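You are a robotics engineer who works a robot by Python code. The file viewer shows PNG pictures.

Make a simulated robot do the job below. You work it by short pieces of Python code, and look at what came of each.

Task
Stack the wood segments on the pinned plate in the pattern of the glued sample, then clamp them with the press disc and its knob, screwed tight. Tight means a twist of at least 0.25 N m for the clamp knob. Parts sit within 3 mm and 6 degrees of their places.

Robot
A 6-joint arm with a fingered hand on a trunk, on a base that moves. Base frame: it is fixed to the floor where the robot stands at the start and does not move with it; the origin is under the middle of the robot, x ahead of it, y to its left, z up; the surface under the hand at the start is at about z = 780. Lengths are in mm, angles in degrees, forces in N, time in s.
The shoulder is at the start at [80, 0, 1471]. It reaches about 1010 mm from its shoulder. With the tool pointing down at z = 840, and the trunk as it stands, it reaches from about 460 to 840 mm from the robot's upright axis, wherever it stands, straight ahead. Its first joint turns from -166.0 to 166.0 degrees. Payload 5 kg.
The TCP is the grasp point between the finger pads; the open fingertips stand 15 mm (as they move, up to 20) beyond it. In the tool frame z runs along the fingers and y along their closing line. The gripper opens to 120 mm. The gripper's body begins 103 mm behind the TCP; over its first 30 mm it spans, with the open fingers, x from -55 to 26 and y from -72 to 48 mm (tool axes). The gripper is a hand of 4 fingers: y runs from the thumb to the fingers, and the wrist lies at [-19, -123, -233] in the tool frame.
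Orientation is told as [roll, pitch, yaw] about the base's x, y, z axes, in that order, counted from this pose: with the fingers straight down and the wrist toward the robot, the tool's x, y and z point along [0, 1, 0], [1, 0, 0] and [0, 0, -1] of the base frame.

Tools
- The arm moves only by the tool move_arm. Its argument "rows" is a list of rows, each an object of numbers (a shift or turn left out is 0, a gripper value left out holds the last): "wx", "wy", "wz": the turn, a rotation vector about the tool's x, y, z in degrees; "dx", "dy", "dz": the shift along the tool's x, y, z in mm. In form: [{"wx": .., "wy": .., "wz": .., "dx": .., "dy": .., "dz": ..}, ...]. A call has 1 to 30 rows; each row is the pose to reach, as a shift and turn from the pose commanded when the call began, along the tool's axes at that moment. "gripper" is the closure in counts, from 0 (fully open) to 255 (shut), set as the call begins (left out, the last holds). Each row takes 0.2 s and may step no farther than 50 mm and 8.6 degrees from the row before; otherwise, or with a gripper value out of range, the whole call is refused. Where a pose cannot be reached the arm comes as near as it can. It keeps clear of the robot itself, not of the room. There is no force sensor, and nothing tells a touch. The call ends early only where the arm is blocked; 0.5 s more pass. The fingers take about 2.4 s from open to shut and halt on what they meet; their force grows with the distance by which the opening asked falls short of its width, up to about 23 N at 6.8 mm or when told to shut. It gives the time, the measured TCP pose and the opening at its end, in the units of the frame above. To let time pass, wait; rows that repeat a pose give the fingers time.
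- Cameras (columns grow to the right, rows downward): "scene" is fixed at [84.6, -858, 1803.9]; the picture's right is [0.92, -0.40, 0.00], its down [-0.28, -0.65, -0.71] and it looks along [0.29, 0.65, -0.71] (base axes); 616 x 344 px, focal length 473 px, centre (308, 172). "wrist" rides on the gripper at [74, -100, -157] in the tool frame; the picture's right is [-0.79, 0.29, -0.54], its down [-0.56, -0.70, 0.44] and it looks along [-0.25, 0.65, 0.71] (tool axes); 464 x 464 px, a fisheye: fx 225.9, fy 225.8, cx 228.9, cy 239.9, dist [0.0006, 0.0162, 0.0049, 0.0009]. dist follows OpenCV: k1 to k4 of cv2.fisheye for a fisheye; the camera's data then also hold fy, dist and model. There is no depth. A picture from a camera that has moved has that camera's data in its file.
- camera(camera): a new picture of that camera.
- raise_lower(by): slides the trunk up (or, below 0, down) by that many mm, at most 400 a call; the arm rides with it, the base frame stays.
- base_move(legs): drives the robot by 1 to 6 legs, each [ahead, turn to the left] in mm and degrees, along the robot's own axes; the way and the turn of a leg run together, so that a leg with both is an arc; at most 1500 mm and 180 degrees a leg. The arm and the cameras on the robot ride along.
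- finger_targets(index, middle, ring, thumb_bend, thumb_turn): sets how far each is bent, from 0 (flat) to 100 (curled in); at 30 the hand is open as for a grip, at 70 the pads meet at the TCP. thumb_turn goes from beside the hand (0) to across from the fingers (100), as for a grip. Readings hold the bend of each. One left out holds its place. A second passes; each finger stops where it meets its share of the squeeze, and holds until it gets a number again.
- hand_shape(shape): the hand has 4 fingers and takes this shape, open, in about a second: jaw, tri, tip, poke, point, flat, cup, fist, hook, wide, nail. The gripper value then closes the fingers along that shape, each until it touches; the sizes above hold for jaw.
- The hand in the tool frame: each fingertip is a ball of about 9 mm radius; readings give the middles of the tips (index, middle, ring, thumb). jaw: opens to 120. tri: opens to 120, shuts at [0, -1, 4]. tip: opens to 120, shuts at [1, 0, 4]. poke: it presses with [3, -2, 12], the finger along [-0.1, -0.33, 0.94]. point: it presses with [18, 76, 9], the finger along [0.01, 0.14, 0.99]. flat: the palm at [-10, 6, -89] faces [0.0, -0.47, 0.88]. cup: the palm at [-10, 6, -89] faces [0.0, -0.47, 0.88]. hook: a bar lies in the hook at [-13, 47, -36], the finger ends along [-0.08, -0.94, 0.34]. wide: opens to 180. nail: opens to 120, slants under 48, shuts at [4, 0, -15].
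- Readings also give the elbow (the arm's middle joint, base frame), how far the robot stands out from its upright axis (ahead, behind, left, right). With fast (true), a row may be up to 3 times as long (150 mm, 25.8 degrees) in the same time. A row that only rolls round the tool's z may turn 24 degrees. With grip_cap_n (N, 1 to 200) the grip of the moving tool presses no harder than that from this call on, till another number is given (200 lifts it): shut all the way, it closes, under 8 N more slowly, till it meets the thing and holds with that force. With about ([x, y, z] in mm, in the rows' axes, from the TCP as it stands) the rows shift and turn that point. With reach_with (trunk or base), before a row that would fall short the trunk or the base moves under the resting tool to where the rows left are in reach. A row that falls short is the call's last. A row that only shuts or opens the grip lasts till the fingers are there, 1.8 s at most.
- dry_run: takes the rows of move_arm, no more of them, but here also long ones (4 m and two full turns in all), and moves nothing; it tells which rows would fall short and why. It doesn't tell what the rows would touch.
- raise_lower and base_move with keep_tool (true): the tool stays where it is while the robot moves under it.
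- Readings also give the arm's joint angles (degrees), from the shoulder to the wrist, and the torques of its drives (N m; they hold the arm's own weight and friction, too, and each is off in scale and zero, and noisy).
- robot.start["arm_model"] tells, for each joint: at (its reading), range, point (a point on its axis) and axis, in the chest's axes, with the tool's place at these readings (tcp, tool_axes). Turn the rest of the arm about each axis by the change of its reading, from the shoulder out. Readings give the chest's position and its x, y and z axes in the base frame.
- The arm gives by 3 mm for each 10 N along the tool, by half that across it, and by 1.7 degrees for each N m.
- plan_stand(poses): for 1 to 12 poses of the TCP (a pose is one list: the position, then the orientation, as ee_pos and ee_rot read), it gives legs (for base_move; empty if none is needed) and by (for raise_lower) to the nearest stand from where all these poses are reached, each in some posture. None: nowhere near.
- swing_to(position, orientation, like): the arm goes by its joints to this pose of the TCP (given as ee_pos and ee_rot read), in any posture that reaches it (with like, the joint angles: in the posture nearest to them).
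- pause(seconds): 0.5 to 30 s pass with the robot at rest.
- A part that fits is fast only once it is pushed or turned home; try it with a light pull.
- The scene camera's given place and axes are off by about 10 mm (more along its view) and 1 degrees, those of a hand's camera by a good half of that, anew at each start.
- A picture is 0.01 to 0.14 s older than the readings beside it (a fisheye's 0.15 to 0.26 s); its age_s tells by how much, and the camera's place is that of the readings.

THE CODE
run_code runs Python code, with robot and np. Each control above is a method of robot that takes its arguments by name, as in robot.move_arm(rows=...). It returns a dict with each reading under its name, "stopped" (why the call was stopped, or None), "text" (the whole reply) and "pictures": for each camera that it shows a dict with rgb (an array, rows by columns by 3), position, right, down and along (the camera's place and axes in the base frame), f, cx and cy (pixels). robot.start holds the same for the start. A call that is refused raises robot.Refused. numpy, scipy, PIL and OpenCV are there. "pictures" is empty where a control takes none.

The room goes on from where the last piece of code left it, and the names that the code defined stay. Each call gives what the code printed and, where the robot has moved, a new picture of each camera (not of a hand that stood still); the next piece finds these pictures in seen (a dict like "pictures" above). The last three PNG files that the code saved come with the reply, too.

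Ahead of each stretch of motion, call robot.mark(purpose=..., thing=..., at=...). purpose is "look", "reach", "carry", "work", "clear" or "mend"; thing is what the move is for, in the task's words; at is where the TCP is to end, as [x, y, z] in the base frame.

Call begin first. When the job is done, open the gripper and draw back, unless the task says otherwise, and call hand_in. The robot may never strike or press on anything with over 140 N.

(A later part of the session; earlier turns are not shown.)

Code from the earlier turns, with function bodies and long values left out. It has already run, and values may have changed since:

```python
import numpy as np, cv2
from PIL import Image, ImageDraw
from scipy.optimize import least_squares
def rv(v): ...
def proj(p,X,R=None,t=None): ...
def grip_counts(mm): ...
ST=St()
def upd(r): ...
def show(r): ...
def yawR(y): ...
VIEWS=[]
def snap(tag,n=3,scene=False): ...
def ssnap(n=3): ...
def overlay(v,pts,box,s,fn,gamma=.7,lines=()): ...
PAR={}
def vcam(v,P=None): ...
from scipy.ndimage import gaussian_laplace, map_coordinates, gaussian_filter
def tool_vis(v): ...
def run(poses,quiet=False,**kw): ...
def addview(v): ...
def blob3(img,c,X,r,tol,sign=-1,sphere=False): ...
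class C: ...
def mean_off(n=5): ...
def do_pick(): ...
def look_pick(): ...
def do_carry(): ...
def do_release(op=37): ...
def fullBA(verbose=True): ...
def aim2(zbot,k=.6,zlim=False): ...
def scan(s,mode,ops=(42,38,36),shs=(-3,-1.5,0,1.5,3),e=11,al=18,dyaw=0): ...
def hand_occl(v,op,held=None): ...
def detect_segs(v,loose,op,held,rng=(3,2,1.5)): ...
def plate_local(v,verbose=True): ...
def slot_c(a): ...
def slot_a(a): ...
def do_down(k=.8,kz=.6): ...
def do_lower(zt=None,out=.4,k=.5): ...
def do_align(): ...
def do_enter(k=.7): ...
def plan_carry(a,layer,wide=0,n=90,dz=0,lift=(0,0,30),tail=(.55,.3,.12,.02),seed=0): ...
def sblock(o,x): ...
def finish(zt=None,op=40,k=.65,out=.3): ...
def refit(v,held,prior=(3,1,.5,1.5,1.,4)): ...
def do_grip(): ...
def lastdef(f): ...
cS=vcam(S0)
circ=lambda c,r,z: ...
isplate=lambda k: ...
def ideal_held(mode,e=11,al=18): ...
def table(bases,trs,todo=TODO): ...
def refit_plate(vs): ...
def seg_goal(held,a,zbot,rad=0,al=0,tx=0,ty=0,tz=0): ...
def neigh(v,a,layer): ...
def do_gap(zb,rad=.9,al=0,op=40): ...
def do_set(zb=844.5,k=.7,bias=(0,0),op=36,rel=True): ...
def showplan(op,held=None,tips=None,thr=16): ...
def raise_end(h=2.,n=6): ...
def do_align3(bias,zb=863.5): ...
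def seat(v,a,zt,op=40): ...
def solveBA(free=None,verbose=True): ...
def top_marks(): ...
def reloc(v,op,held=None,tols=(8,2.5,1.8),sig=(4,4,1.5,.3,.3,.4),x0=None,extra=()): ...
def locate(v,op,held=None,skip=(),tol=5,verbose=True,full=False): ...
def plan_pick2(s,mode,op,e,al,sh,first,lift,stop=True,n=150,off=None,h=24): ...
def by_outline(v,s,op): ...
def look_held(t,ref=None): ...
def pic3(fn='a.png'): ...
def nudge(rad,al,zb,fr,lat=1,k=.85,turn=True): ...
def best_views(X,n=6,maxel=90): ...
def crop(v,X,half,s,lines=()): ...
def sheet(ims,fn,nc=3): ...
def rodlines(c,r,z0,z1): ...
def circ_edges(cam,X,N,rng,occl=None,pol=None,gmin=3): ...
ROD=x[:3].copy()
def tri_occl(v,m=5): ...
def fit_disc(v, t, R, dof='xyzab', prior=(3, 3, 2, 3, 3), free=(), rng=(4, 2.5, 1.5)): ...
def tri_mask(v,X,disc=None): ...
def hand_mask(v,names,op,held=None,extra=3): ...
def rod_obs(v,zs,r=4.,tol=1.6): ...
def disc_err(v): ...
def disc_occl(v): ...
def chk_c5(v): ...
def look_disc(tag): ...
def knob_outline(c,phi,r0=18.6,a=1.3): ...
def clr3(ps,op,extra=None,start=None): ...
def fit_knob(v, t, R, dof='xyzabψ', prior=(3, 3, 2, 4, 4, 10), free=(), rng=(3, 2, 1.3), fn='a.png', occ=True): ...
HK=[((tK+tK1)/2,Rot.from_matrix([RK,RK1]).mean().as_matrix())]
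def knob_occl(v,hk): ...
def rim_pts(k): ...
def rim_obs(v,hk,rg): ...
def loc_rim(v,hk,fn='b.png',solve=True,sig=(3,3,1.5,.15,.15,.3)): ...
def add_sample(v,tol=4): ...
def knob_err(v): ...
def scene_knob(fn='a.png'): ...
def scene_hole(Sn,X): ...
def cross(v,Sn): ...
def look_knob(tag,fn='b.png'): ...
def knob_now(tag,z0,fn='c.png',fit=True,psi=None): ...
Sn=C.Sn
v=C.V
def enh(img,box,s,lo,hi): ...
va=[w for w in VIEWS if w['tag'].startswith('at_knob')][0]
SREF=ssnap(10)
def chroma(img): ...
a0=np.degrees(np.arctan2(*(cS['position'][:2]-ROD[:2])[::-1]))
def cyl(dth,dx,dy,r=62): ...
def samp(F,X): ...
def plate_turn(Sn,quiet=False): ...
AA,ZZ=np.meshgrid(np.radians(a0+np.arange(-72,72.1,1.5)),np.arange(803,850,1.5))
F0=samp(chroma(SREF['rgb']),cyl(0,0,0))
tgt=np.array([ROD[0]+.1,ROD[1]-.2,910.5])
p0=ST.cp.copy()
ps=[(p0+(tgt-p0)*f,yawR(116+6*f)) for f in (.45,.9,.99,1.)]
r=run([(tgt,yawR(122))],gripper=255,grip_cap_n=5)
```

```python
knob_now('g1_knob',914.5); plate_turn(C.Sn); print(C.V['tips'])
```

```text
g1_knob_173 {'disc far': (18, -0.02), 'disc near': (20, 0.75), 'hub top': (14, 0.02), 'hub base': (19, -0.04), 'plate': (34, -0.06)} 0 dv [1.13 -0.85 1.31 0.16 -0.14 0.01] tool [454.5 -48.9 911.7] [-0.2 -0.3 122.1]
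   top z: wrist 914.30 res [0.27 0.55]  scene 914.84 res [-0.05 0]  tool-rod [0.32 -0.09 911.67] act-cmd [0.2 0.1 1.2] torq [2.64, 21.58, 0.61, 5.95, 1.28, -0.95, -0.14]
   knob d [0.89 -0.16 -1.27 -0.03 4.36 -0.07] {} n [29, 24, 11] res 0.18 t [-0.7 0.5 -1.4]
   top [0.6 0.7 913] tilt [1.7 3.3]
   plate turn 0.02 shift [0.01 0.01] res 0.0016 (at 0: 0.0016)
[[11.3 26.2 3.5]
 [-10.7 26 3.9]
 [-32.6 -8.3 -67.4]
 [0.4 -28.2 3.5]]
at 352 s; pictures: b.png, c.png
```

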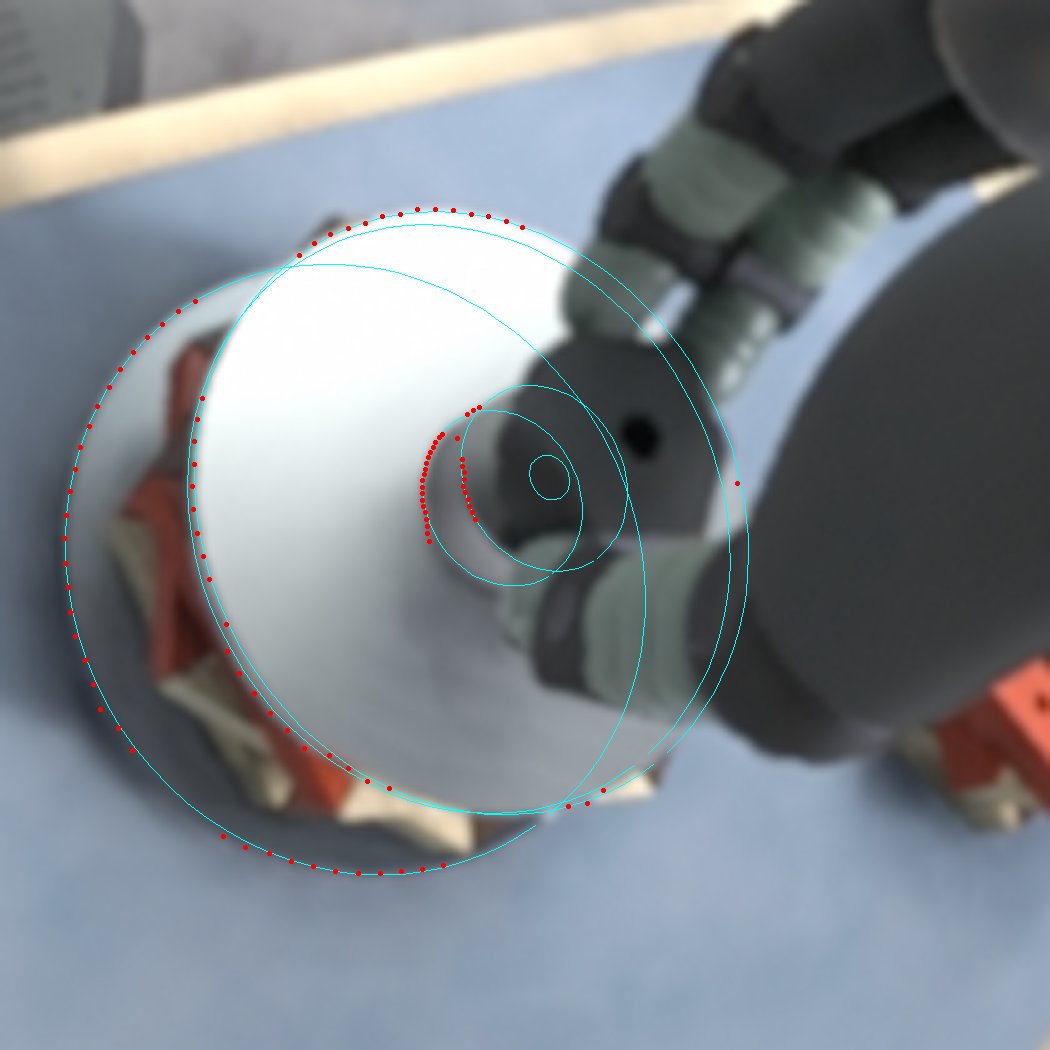

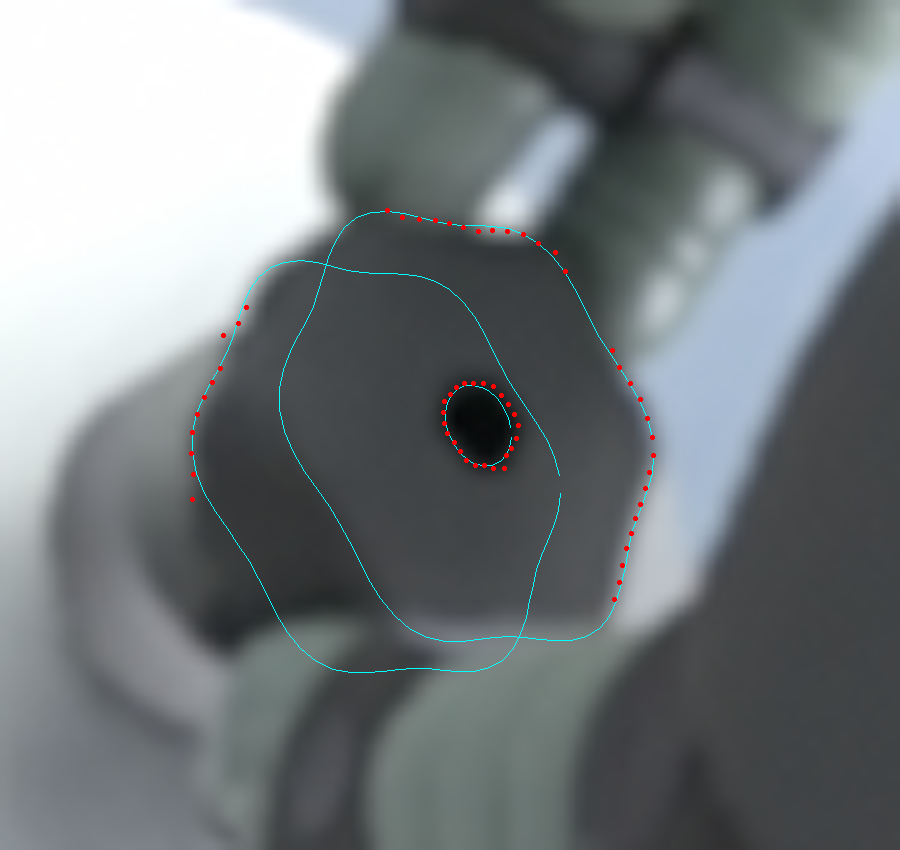

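```python
C.yaw=122.
def roll(angs,dz=None,**kw):
    # angs: cumulative clockwise angles; dz: cumulative descents
    dz=[0]*len(angs) if dz is None else dz
    rows=[({'wz':float(a),'dz':float(d)} if d else {'wz':float(a)}) for a,d in zip(angs,dz)]
    r=robot.move_arm(rows=rows,**kw); C.yaw-=angs[-1]; ST.cp=ST.cp-[0,0,dz[-1]]; ST.cR=yawR(C.yaw); upd(r)
    if r['stopped'] or 'out of reach' in r['text']:
        print('STOPPED',r['text']); ST.cp=ST.p.copy(); ST.cR=ST.R.copy(); raise RuntimeError('move ended early')
    show(r); print('   torq',r['joint torques']); return r
robot.mark(purpose='work',thing='clamp knob',at=[round(float(a),1) for a in ST.cp-[0,0,1]])
r=roll([2,8,15,20,21.8,22],[.5,1,1,1,1,1])
knob_now('t1_knob',914.5); plate_turn(C.Sn)
```

```text
t 353.8 pos [454.7, -48.1, 910.6] rot [0.1, 0.0, 100.2] cmd [454.2 -49 909.5] [0 0 100] open 35.6 stop None
   tips [[10.9, 25.3, 5.6], [-10.7, 26.0, 3.9], [-32.4, -4.6, -75.8], [-0.1, -29.1, 3.4]] q [17.5, 26.9, 0.0, 58.2, 33.1, -102.2, -115.3] chest z 1557.2
   torq [1.53, 18.61, -0.14, 6.02, 1.76, -0.4, -0.1]
   t1_knob_174 {'disc far': (16, 0.05), 'disc near': (18, 0.2), 'hub top': (14, -0.47), 'hub base': (20, -0.05), 'plate': (34, -0.07)} 0 dv [0.15 -0.37 1.04 0.04 -0.13 -0] tool [454 -48.4 910.7] [-0 -0 100.2]
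   top z: wrist 914.51 res [-0.04 -0.08]  scene 915.29 res [0.01 -0]  tool-rod [-0.15 0.44 910.7] act-cmd [-0.2 0.6 1.2] torq [1.53, 18.61, -0.14, 6.02, 1.76, -0.4, -0.1]
   knob d [1.83 0.6 -2.47 0.95 3.97 3.64] {} n [30, 24, 15] res 0.21 t [-1.4 0.9 -1.3]
   top [1.1 1.6 912] tilt [3.3 1.9]
   plate turn 0.01 shift [0.01 0.01] res 0.0022 (at 0: 0.0022)
at 354 s; pictures: scene, wrist, b.png, c.png
```

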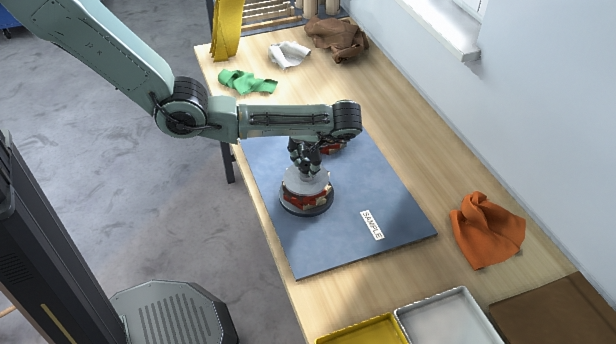

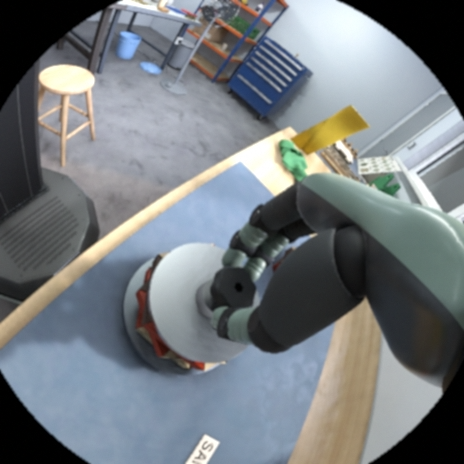

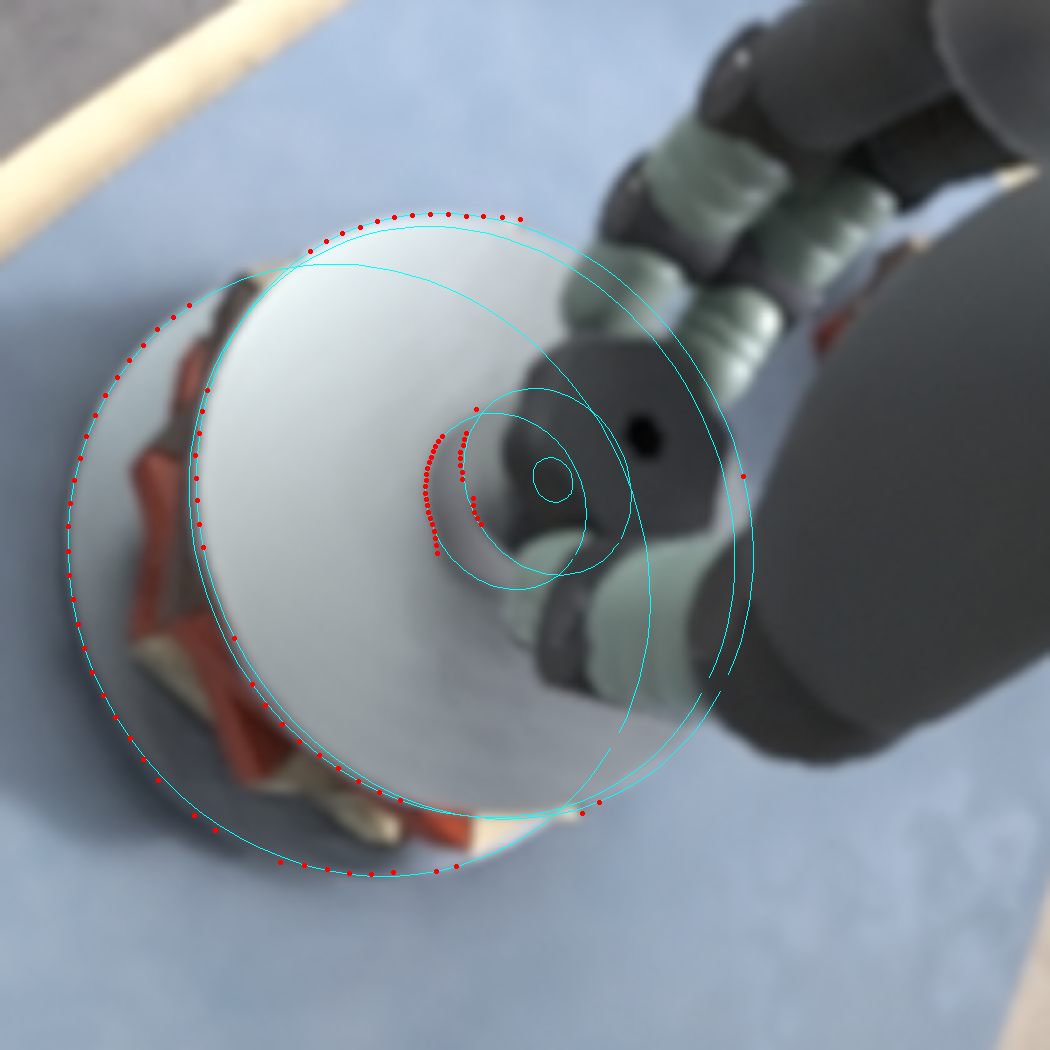

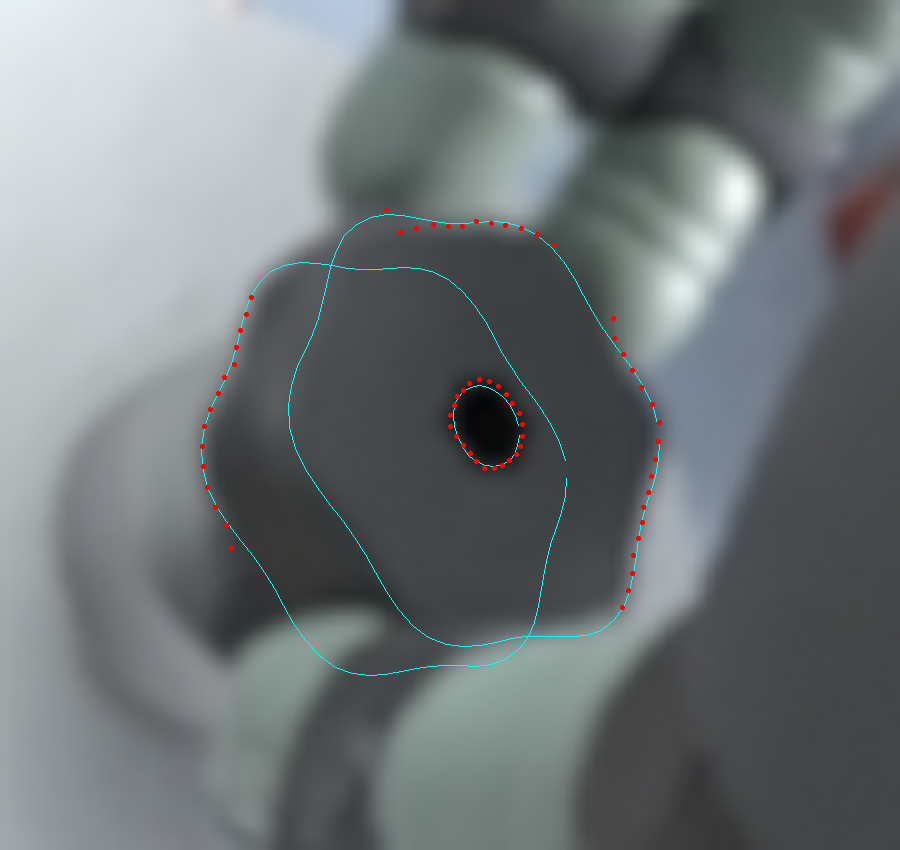

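```python
def chroma(img):
    a=cv2.GaussianBlur(img.astype(np.float64),(0,0),.7); return np.stack([(a[...,0]-a[...,1])/(a.sum(2)+30),(a[...,0]-a[...,2])/(a.sum(2)+30)*.5],-1)
F0=samp(chroma(SREF['rgb']),cyl(0,0,0))
def plate_turn(Sn,quiet=False):
    F=chroma(Sn['rgb']); th=np.arange(-40,40.1,1.); e=[np.abs(samp(F,cyl(t,0,0))-F0).mean() for t in th]; t0=th[int(np.argmin(e))]
    f=lambda x:np.r_[(samp(F,cyl(*x))-F0)/.02,x[1:]/1.5]
    J=lambda x:np.stack([(f(x+.3*d)-f(x-.3*d))/.6 for d in np.eye(3)],1)
    so=least_squares(lambda x:f(x-10),np.array([t0,0,0])+10.,jac=lambda x:J(x-10),loss='soft_l1'); x=so.x-10
    if not quiet: print('   plate turn %.2f shift'%x[0],x[1:].round(2),'res %.4f (at 0: %.4f)'%(np.abs(samp(F,cyl(*x))-F0).mean(),e[40]))
    return x
plate_turn(C.Sn)
def prof(total,vmax,acc=(.3,.7),dec=(.7,.3,.02)):
    n=max(0,int(np.ceil(total/vmax-sum(acc)-sum(dec)))); w=np.array(list(acc)+[1]*n+list(dec)); return list(np.round(np.cumsum(w)/w.sum()*total,2))
A=prof(218,14); print(A)
robot.mark(purpose='work',thing='clamp knob',at=[round(float(a),1) for a in ST.cp])
r=roll(A)
C.Sn=ssnap(6); plate_turn(C.Sn)
```

```text
plate turn -0.06 shift [0.01 -0.05] res 0.0022 (at 0: 0.0022)
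[np.float64(4.08), np.float64(13.61), np.float64(27.22), np.float64(40.82), np.float64(54.43), np.float64(68.04), np.float64(81.65), np.float64(95.26), np.float64(108.86), np.float64(122.47), np.float64(136.08), np.float64(149.69), np.float64(163.3), np.float64(176.9), np.float64(190.51), np.float64(204.12), np.float64(213.65), np.float64(217.73), np.float64(218.0)]
t 357.9 pos [454.7, -48.5, 910.7] rot [0.2, 0.1, -117.9] cmd [454.2 -49 909.5] [0 0 -118] open 35.7 stop None
   tips [[10.9, 25.3, 5.6], [-10.7, 26.0, 3.9], [-32.4, -4.6, -75.8], [0.2, -28.0, 3.1]] q [-7.4, 22.8, 0.0, 65.0, -31.2, -108.3, 120.8] chest z 1557.2
   torq [3.49, 17.57, 0.37, 7.81, -0.81, -0.7, 0.06]
   plate turn -0.08 shift [0.06 -0.16] res 0.0029 (at 0: 0.0029)
at 358 s; pictures: scene, wrist
```

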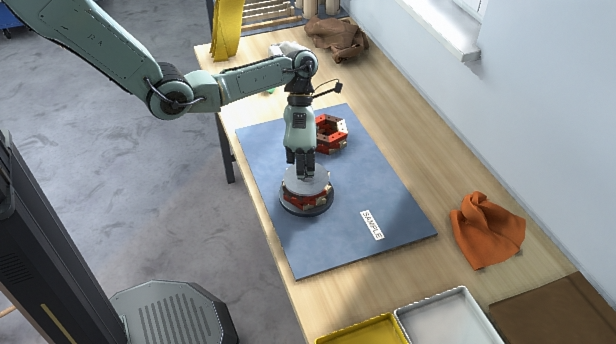

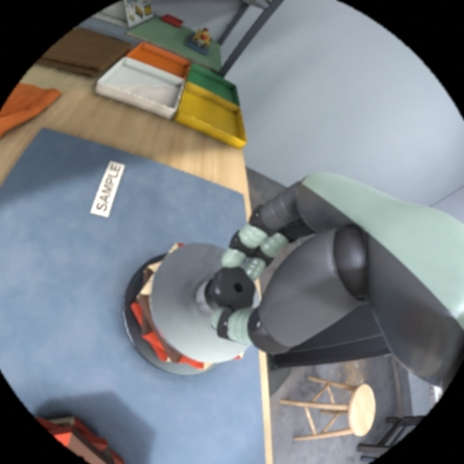

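```python
def knob_now(tag,z0,fn='c.png',fit=True,psi=None,scene=True):
    C.V=snap('%s_%d'%(tag,len(VIEWS)),n=4); addview(C.V); PAR['v_'+C.V['tag']][:]=.7*C.dv; loc_rim(C.V,HK[0],'b.png'); C.dv=PAR['v_'+C.V['tag']].copy()
    v=C.V; pv,Rv=tool_vis(v); c=vcam(v); X=np.r_[ROD[:2],z0]
    uw=blob3(v['rgb'],c,X,3.6,6)[0]; C.Sn=ssnap(8)
    zw=least_squares(lambda z:uw-proj(c,np.r_[ROD[:2],z]),[z0]); zs=None
    print('   top z: wrist %.2f res'%zw.x[0],zw.fun.round(2),'uw',uw.round(2),' tool-rod',(pv-np.r_[ROD[:2],0]).round(2),'act-cmd',(pv-v['cp']).round(1),'torq',ST.r['joint torques'])
    if scene:
        us=scene_hole(C.Sn,X); zs=least_squares(lambda z:us-proj(cS,np.r_[ROD[:2],z]),[z0]); print('   scene %.2f res'%zs.x[0],zs.fun.round(2))
    if fit:
        t=Rv.T@(np.r_[ROD[:2],zw.x[0]]-pv); Rk=HK[0][1] if psi is None else HK[0][1]@rv([0,0,psi]); out=fit_knob(v,t,Rk,fn=fn,prior=(3,3,3,8,8,15)); C.fit=out
    return zw.x[0]
knob_now('e1_knob',914,scene=False)
```

```text
e1_knob_175 {'disc far': (19, 0.1), 'disc near': (21, -0.72), 'hub top': (14, 0.09), 'plate': (35, 0.05)} 0 dv [2.07 0.75 1.46 0.21 0 -0] tool [455 -49.1 911.4] [-0 0.3 -117.8]
   top z: wrist 913.13 res [0.14 0.3] uw [237.9 287.85]  tool-rod [0.87 -0.32 911.42] act-cmd [0.8 -0.1 1.9] torq [3.49, 17.57, 0.37, 7.81, -0.81, -0.7, 0.06]
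   knob d [-0.05 0.39 -0.29 0.04 3.23 7.7] {} n [33, 24, 3] res 0.21 t [-0.7 0.4 -1.4]
at 358 s; pictures: b.png, c.png
```

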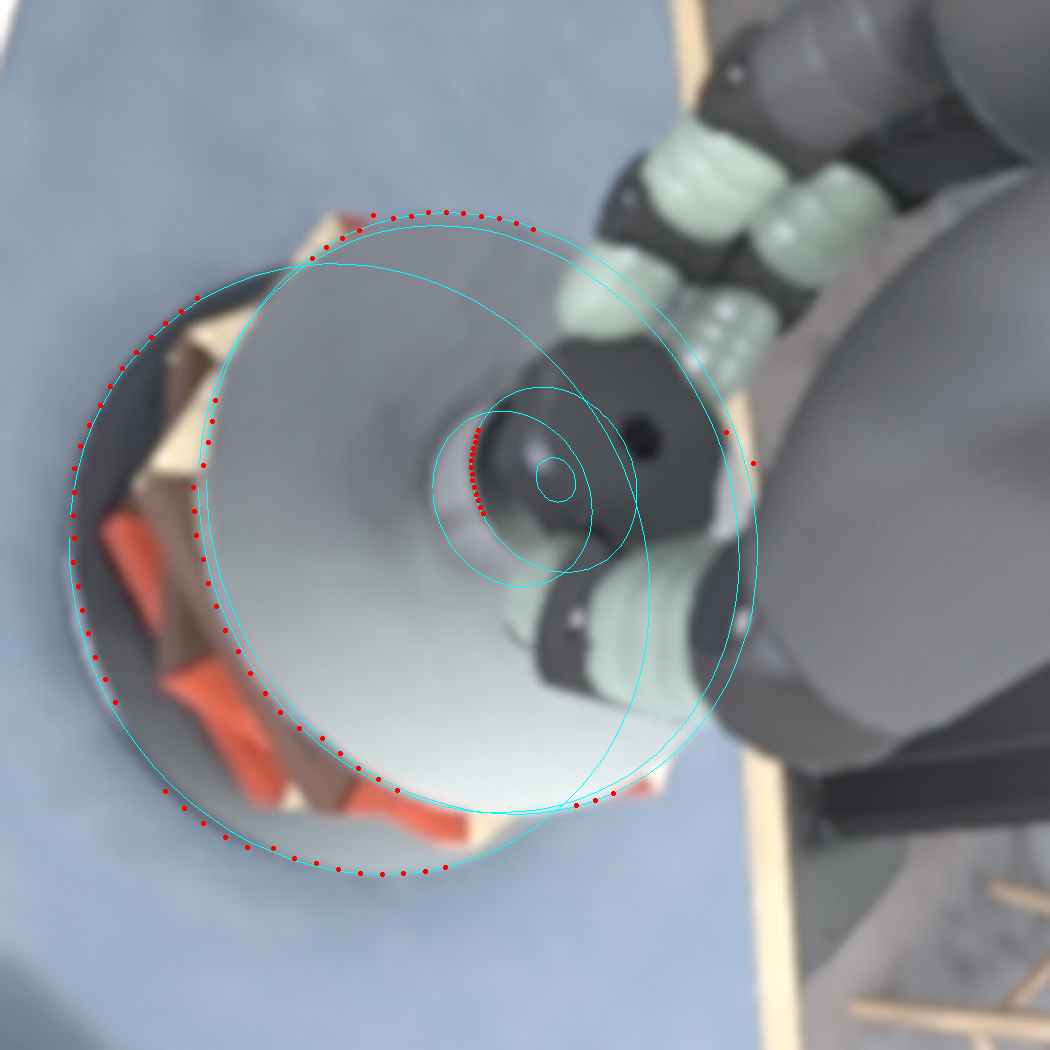

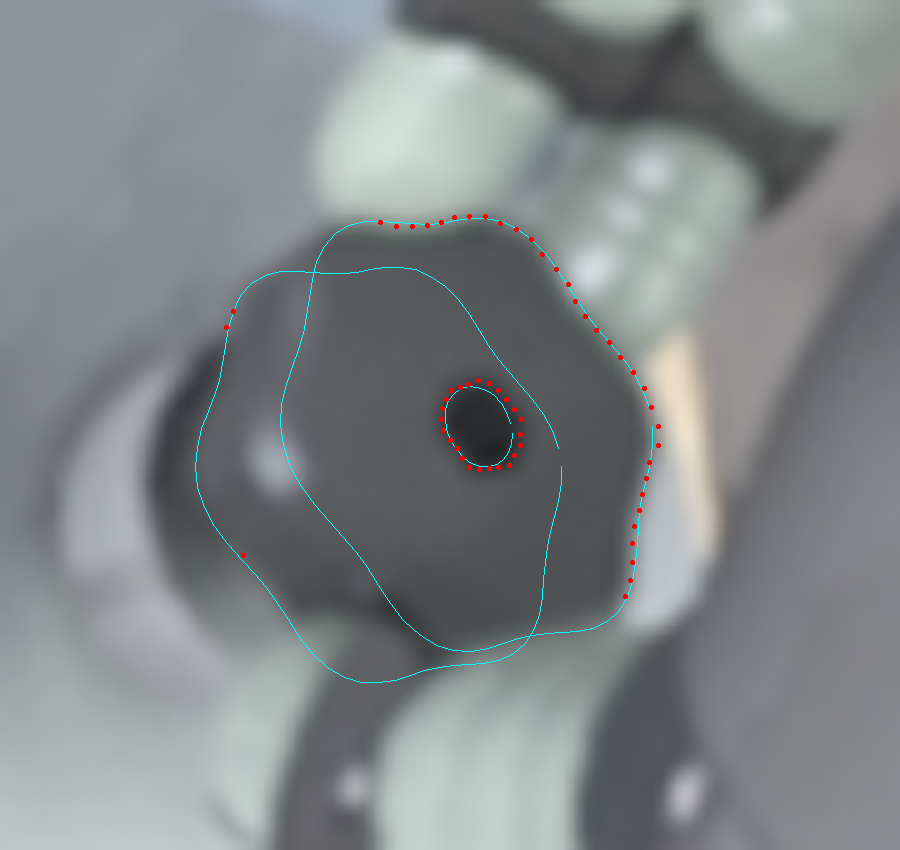

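```python
d=robot.dry_run(rows=[{'wz':-a} for a in prof(248,22)]); print(d['text'][:300])
A=[0,0]+[-a for a in prof(248,22,acc=(.25,.7),dec=(.7,.25,.02))]; print(A, len(A))
if d['text'].startswith('every row'):
    robot.mark(purpose='reach',thing='clamp knob',at=[round(float(a),1) for a in ST.cp])
    r=roll(A,gripper=grip_counts(50))
    knob_now('s2_knob',913.3); plate_turn(C.Sn)
```

```text
every row is in reach
fingertips at the last pose, as now bent (base frame): [[430.0, -36.0, 905.0], [446.0, -21.0, 906.0], [483.0, -31.0, 986.0], [473.0, -69.0, 907.0]]
[0, 0, np.float64(-5.2), np.float64(-19.77), np.float64(-40.57), np.float64(-61.38), np.float64(-82.18), np.float64(-102.99), np.float64(-123.79), np.float64(-144.6), np.float64(-165.4), np.float64(-186.21), np.float64(-207.01), np.float64(-227.82), np.float64(-242.38), np.float64(-247.58), np.float64(-248.0)] 17
t 363.6 pos [456.0, -48.8, 909.6] rot [-0.3, -0.2, 130.5] cmd [454.2 -49 909.5] [0 0 130] open 49.8 stop None
   tips [[10.8, 33.1, 4.8], [-10.2, 34.6, 5.3], [-32.6, -8.1, -64.3], [0.1, -34.6, 3.2]] q [12.8, 36.2, 0.0, 41.9, 22.6, -107.7, -141.9] chest z 1557.2
   torq [1.6, 22.09, -0.27, 6.54, 1.15, -1.1, 0.01]
   s2_knob_176 {'disc far': (16, -0.1), 'disc near': (22, 0.75), 'hub top': (19, -0.24), 'hub base': (17, -0.01), 'plate': (32, -0.07)} 0 dv [1.34 -1.41 0.93 0.55 -0.09 0.01] tool [455.2 -49.9 910.3] [-0.6 -0.4 130.3]
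   top z: wrist 913.19 res [0.72 1.47] uw [238.83 286.65]  tool-rod [1.06 -1.13 910.33] act-cmd [1 -0.9 0.8] torq [1.6, 22.09, -0.27, 6.54, 1.15, -1.1, 0.01]
   scene 913.50 res [0.02 -0]
   knob d [0.19 -0.91 -0.05 -0.47 5.16 0.1] {} n [36, 24, 12] res 0.16 t [-0.6 0.9 -2.8]
   plate turn -0.04 shift [0.05 0.06] res 0.0016 (at 0: 0.0016)
at 364 s; pictures: scene, wrist, b.png, c.png
```

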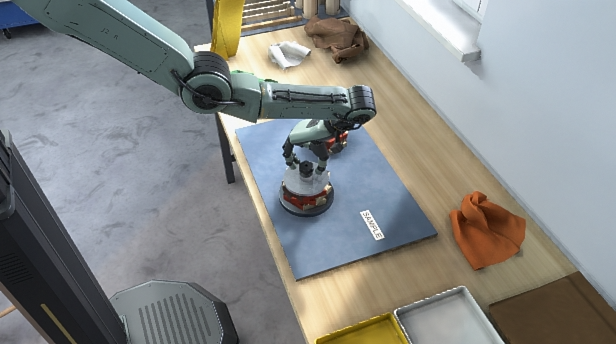

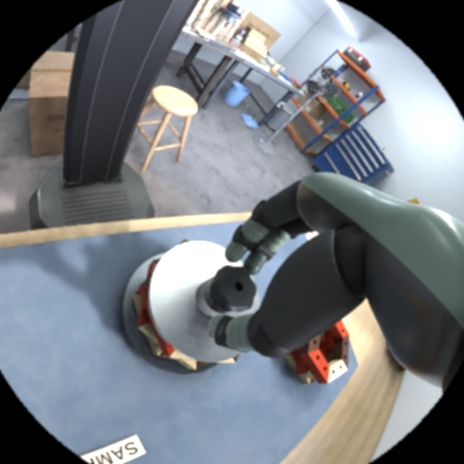

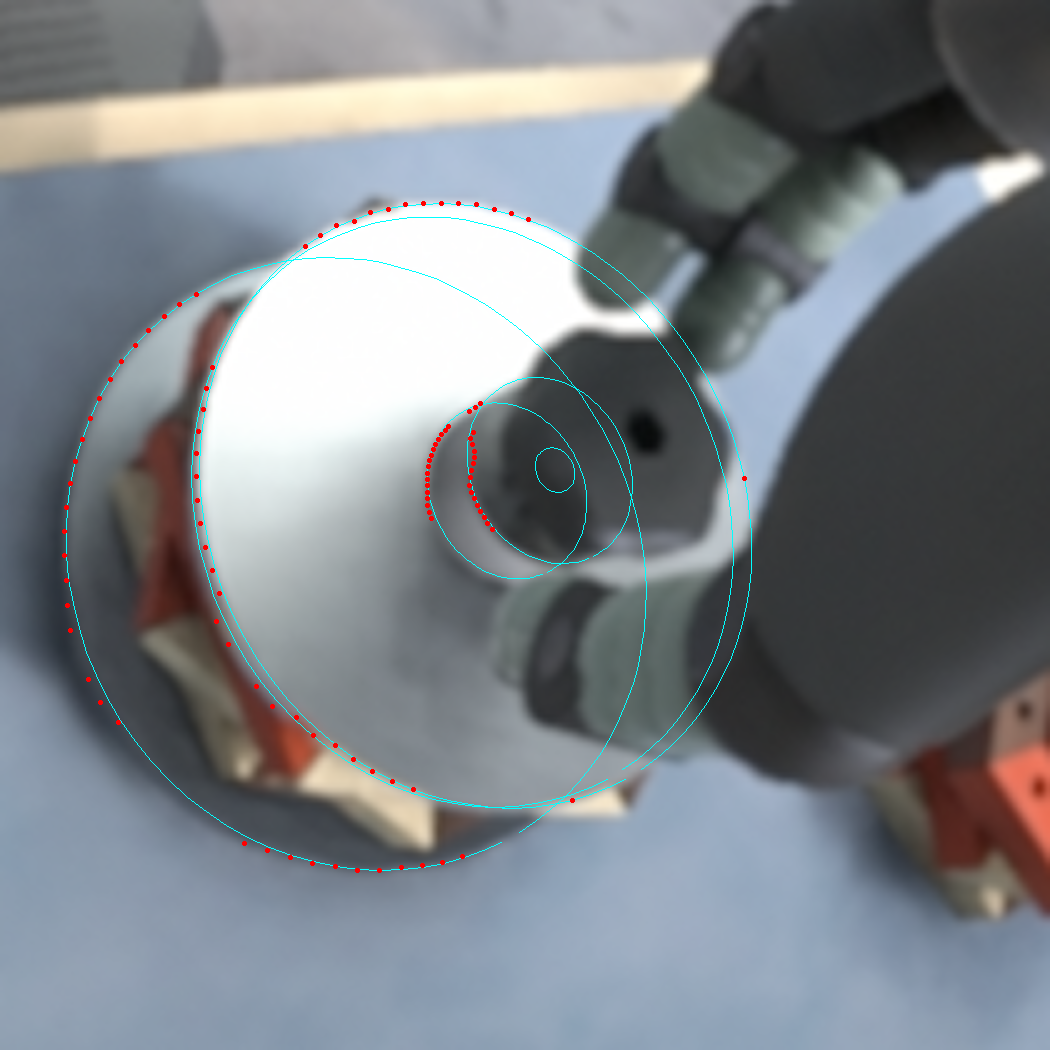

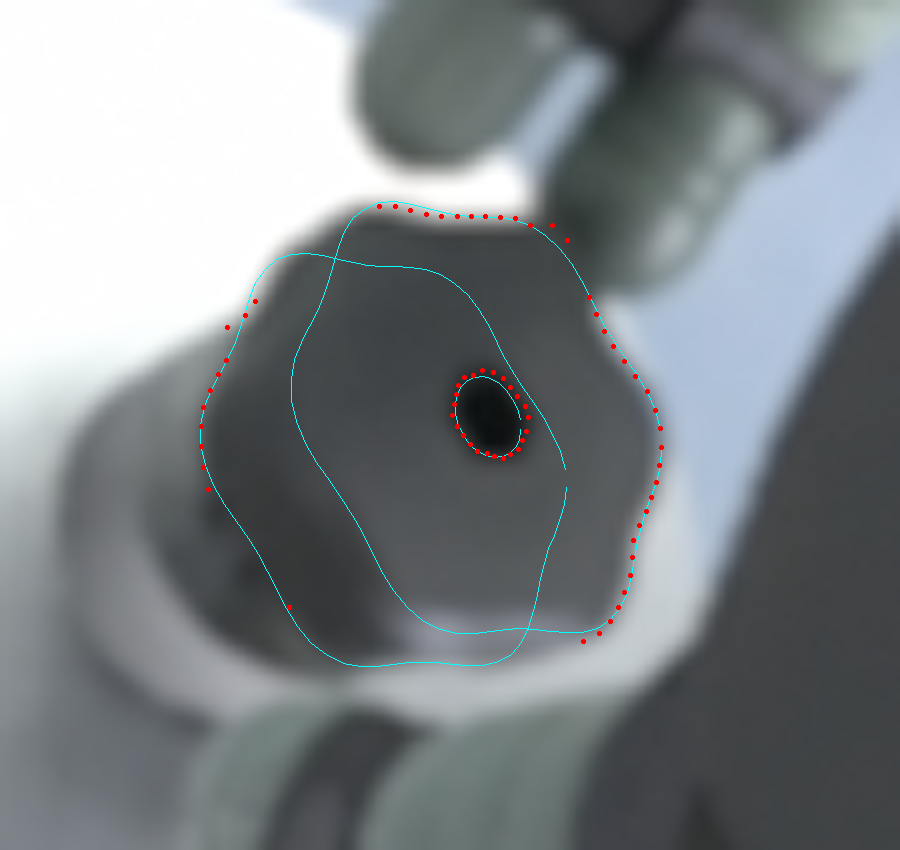

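```python
def stroke(total,drop,vmax=14):
    A=[3,10]+[10+a for a in prof(total-10,vmax,acc=(.8,))]; return roll(A,[drop*.5]+[drop]*(len(A)-1))
robot.mark(purpose='work',thing='clamp knob',at=[round(float(a),1) for a in ST.cp-[0,0,1.1]])
r=run([(ST.cp,ST.cR)],gripper=255,grip_cap_n=5)
if r['opening']<39:
    r=stroke(248,1.1)
    knob_now('e2_knob',912,scene=False); plate_turn(C.Sn)
```

```text
t 365.1 pos [454.5, -47.8, 910.6] rot [-0.2, -0.1, 130.4] cmd [454.2 -49 909.5] [0 0 130] open 33.6 stop None
   tips [[10.7, 24.7, 4.9], [-11.1, 25.1, 4.8], [-32.4, -8.7, -71.3], [-0.3, -28.0, 3.4]] q [12.7, 36.2, 0.0, 41.9, 22.6, -107.7, -141.8] chest z 1557.2
t 370.0 pos [454.2, -47.1, 908.6] rot [0.1, 0.1, -117.8] cmd [454.2 -49 908.4] [0 0 -118] open 32.1 stop None
   tips [[10.7, 24.7, 4.9], [-11.1, 25.1, 4.8], [-32.9, -5.8, -76.0], [-0.1, -27.7, 3.4]] q [-7.4, 22.9, 0.0, 64.6, -31.0, -108.1, 121.1] chest z 1557.2
   torq [2.11, 18.41, 0.28, 6.61, 0.02, -0.06, -0.07]
   e2_knob_177 {'disc far': (17, 0.07), 'disc near': (21, -0.7), 'hub top': (13, 0.13), 'plate': (35, 0.0)} 0 dv [2.89 0.15 0.88 0.22 -0.05 -0.01] tool [454.8 -48.9 910.2] [0 0.4 -117.9]
   top z: wrist 912.10 res [-0.05 -0.1] uw [237.56 287.14]  tool-rod [0.64 -0.1 910.23] act-cmd [0.5 0.1 1.8] torq [2.11, 18.41, 0.28, 6.61, 0.02, -0.06, -0.07]
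   knob d [-0.18 0.6 -0.06 -0.22 2.84 1.67] {} n [34, 24, 4] res 0.21 t [-0.2 0.6 -1.8]
   plate turn -0.20 shift [0.08 -0.09] res 0.0030 (at 0: 0.0030)
at 370 s; pictures: scene, wrist, b.png, c.png
```

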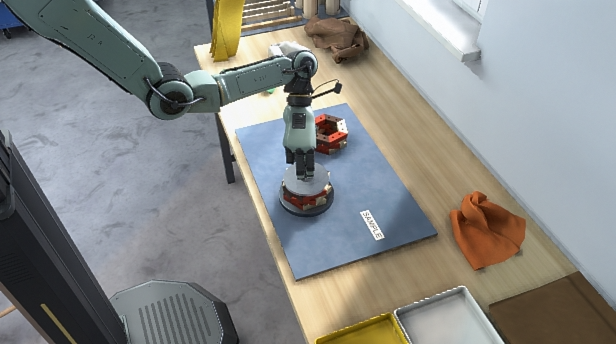

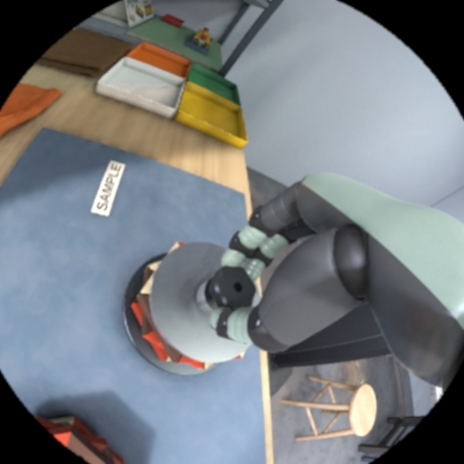

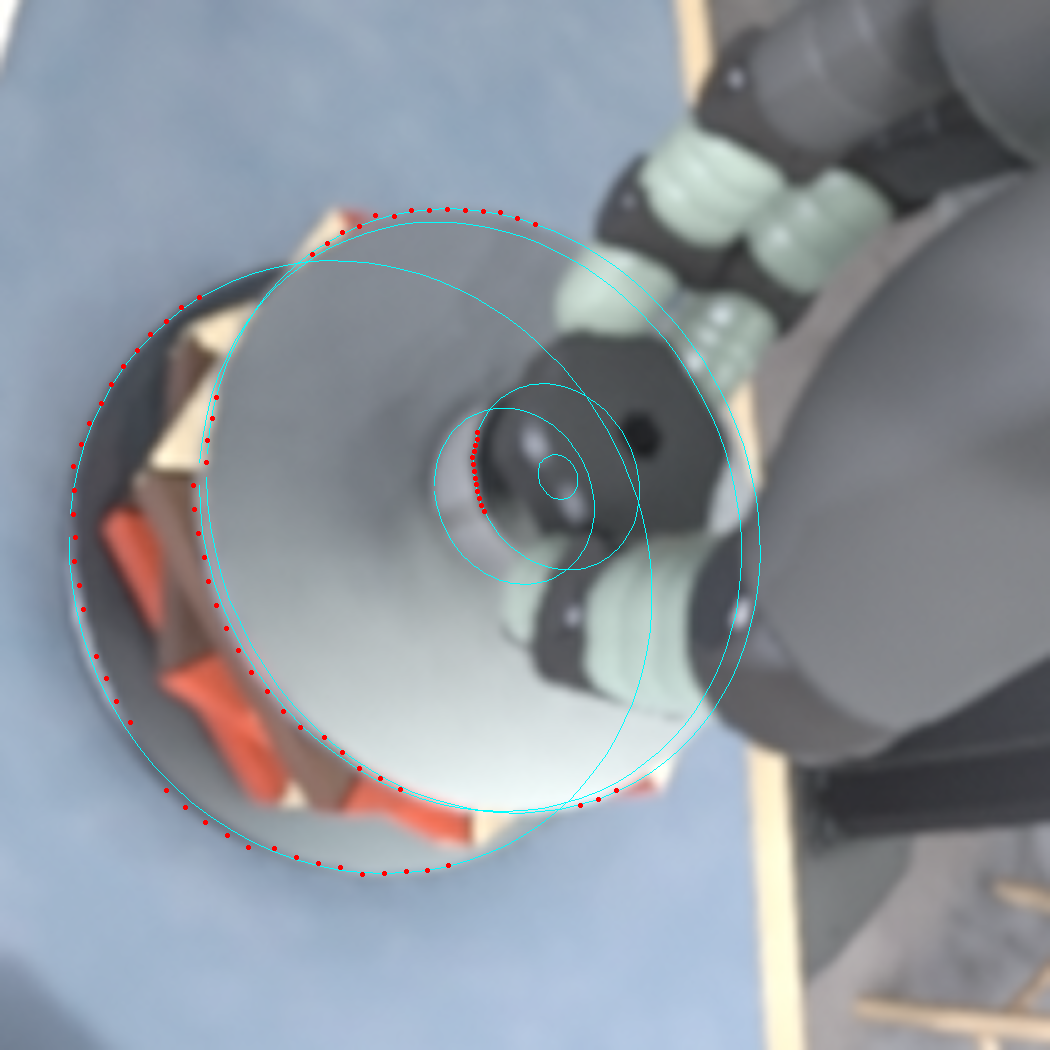

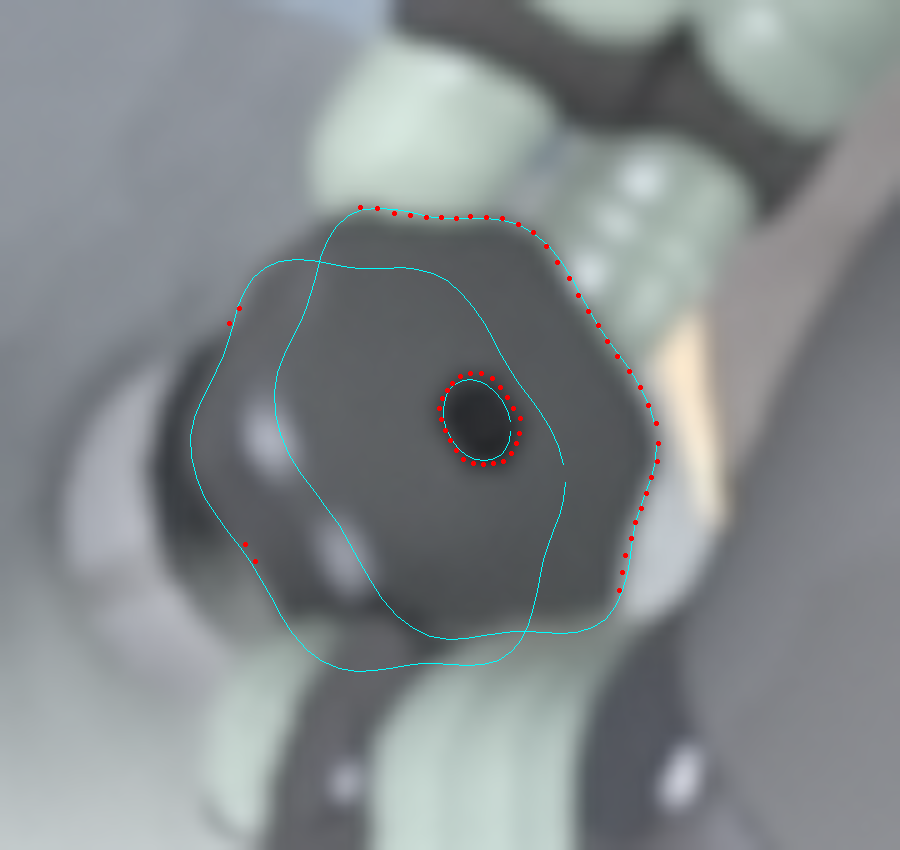

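```python
def back(total,drop=0.):
    A=[0,0]+[-a for a in prof(total,22,acc=(.25,.7),dec=(.7,.25,.02))]
    robot.mark(purpose='reach',thing='clamp knob',at=[round(float(a),1) for a in ST.cp-[0,0,drop]])
    return roll(A,[0,0]+[drop]*(len(A)-2),gripper=grip_counts(50))
r=back(242,.5)
knob_now('s3_knob',912.2); plate_turn(C.Sn)
```

```text
t 375.5 pos [455.1, -48.9, 908.2] rot [-0.2, -0.1, 124.2] cmd [454.2 -49 907.9] [0 0 124] open 50.5 stop None
   tips [[11.2, 33.5, 4.8], [-11.4, 34.2, 4.2], [-32.7, -9.8, -66.7], [0.1, -35.2, 4.2]] q [13.8, 34.5, 0.0, 44.6, 25.2, -106.7, -136.6] chest z 1557.2
   torq [2.91, 21.54, 0.24, 6.82, 1.19, -1.14, -0.06]
   s3_knob_178 {'disc far': (14, -0.09), 'disc near': (22, 0.91), 'hub top': (19, -0.09), 'hub base': (18, -0.01), 'plate': (35, -0.05)} 0 dv [0.49 -1.13 0.13 0.26 -0.17 0.01] tool [454.9 -48.6 908.1] [-0.5 -0.2 124.2]
   top z: wrist 912.53 res [0.4 0.83] uw [238.57 286.34]  tool-rod [0.77 0.2 908.11] act-cmd [0.7 0.4 0.2] torq [2.91, 21.54, 0.24, 6.82, 1.19, -1.14, -0.06]
   scene 912.78 res [-0.02 0]
   knob d [0.8 -0.41 -0.88 -0.18 5.42 -1.36] {} n [37, 24, 12] res 0.20 t [-0.2 0.3 -3.5]
   plate turn -0.08 shift [0.14 -0.11] res 0.0021 (at 0: 0.0022)
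at 376 s; pictures: scene, wrist, b.png, c.png
```

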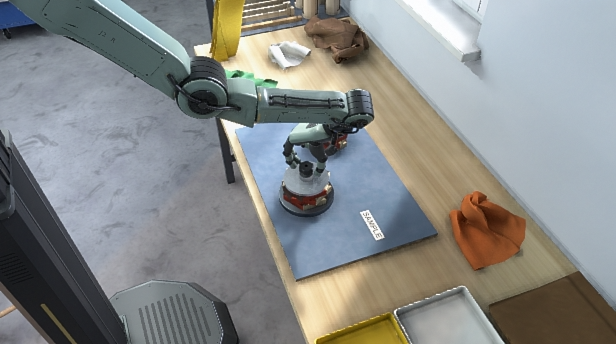

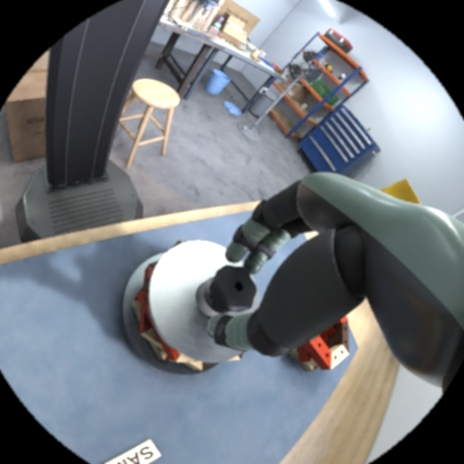

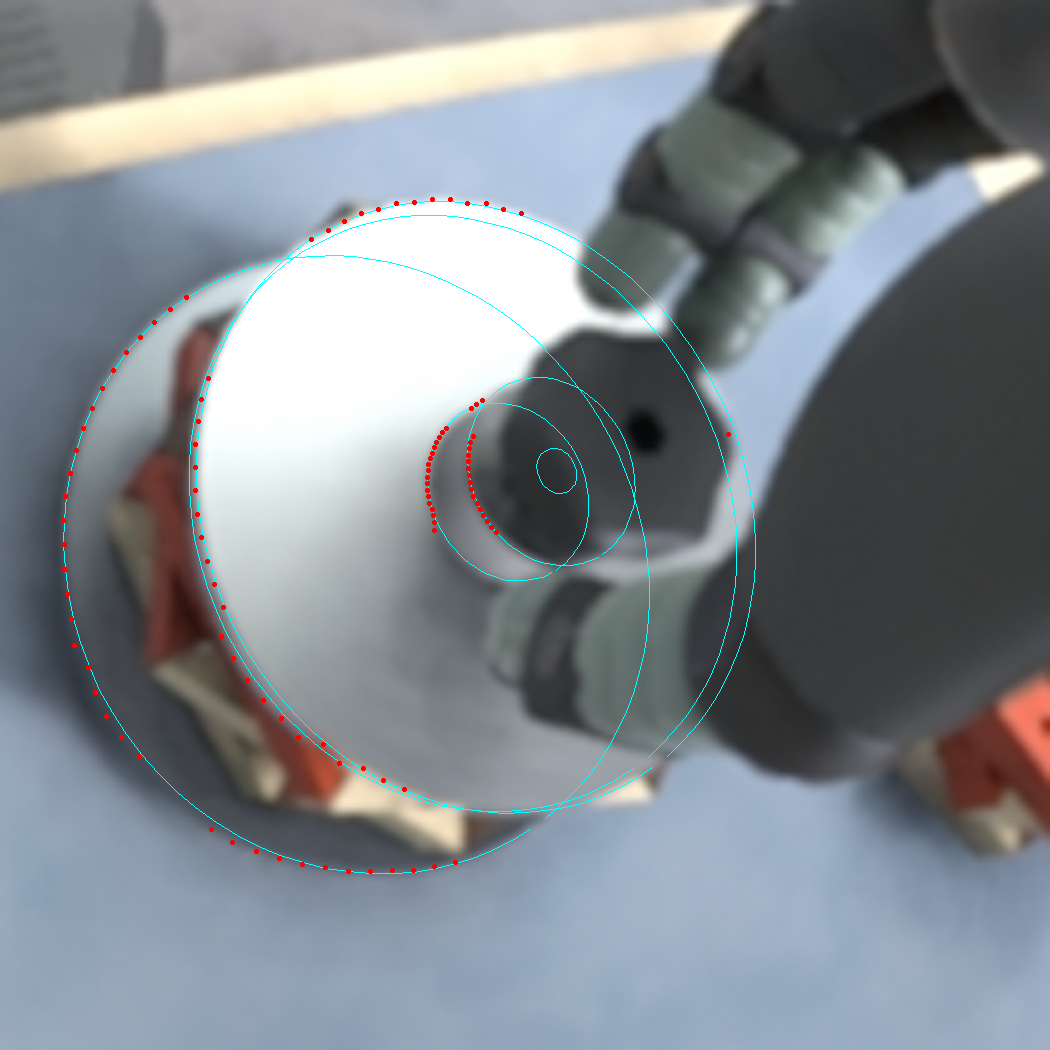

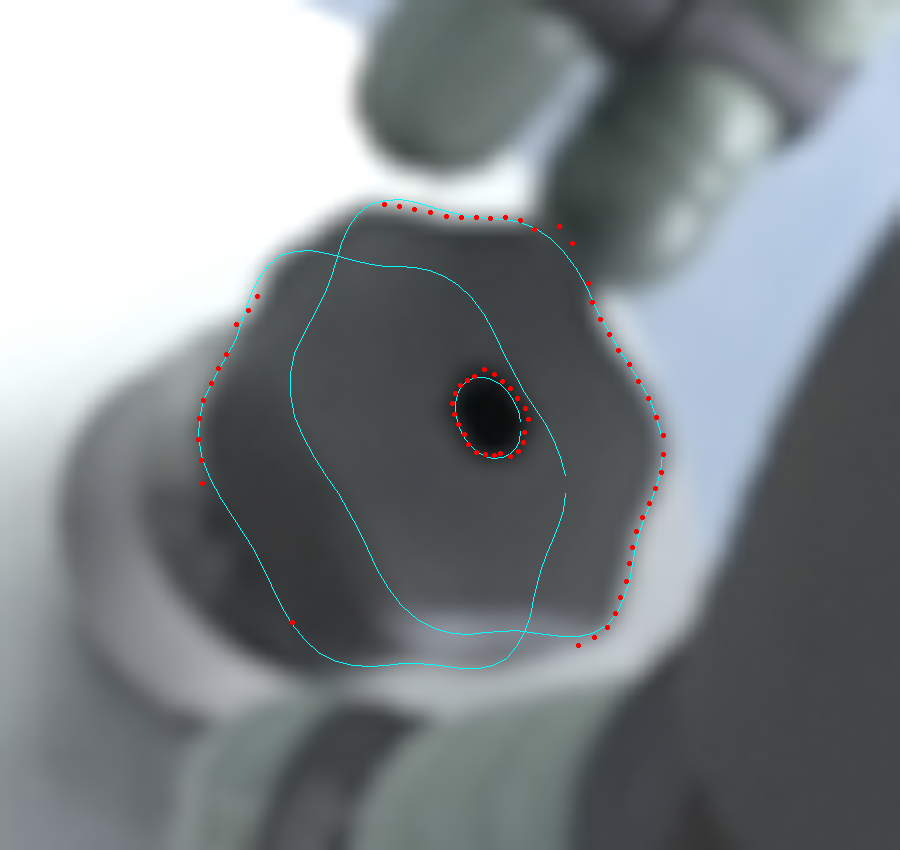

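```python
robot.mark(purpose='work',thing='clamp knob',at=[round(float(a),1) for a in ST.cp-[0,0,1.0]])
r=run([(ST.cp,ST.cR)],gripper=255,grip_cap_n=3.5)
if r['opening']<39:
    r=stroke(242,1.0)
    knob_now('e3_knob',911.2,scene=False); plate_turn(C.Sn)
```

```text
t 376.8 pos [454.9, -49.1, 908.1] rot [-0.2, -0.2, 124.1] cmd [454.2 -49 907.9] [0 0 124] open 35.6 stop None
   tips [[11.1, 26.3, 4.9], [-11.1, 25.5, 4.1], [-33.2, -8.2, -66.8], [-0.1, -28.7, 4.0]] q [13.8, 34.5, 0.0, 44.7, 25.1, -106.7, -136.5] chest z 1557.2
t 381.6 pos [454.6, -48.1, 907.3] rot [0.1, 0.1, -117.8] cmd [454.2 -49 906.9] [0 0 -118] open 34.5 stop None
   tips [[11.1, 26.3, 4.9], [-11.1, 25.5, 4.1], [-33.1, -7.8, -73.0], [1.2, -28.4, 4.0]] q [-7.4, 22.9, 0.0, 64.2, -31.0, -107.9, 121.2] chest z 1557.2
   torq [2.7, 18.24, -0.53, 6.76, -0.41, -0.8, -0.12]
   e3_knob_179 {'disc far': (18, 0.16), 'disc near': (21, -0.8), 'hub top': (12, 0.13), 'plate': (32, 0.0)} 0 dv [0.98 -1 1.04 0.21 -0.07 -0] tool [454.3 -48.3 907.8] [0.1 0.5 -117.8]
   top z: wrist 911.03 res [-0.01 -0.02] uw [237.94 286.1]  tool-rod [0.13 0.47 907.81] act-cmd [0 0.7 0.9] torq [2.7, 18.24, -0.53, 6.76, -0.41, -0.8, -0.12]
   knob d [-0.3 0.35 0.02 0.13 3.19 4.06] {} n [34, 24, 2] res 0.20 t [0.5 0.6 -3.2]
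   plate turn -0.07 shift [0.03 -0.06] res 0.0029 (at 0: 0.0029)
at 382 s; pictures: scene, wrist, b.png, c.png
```

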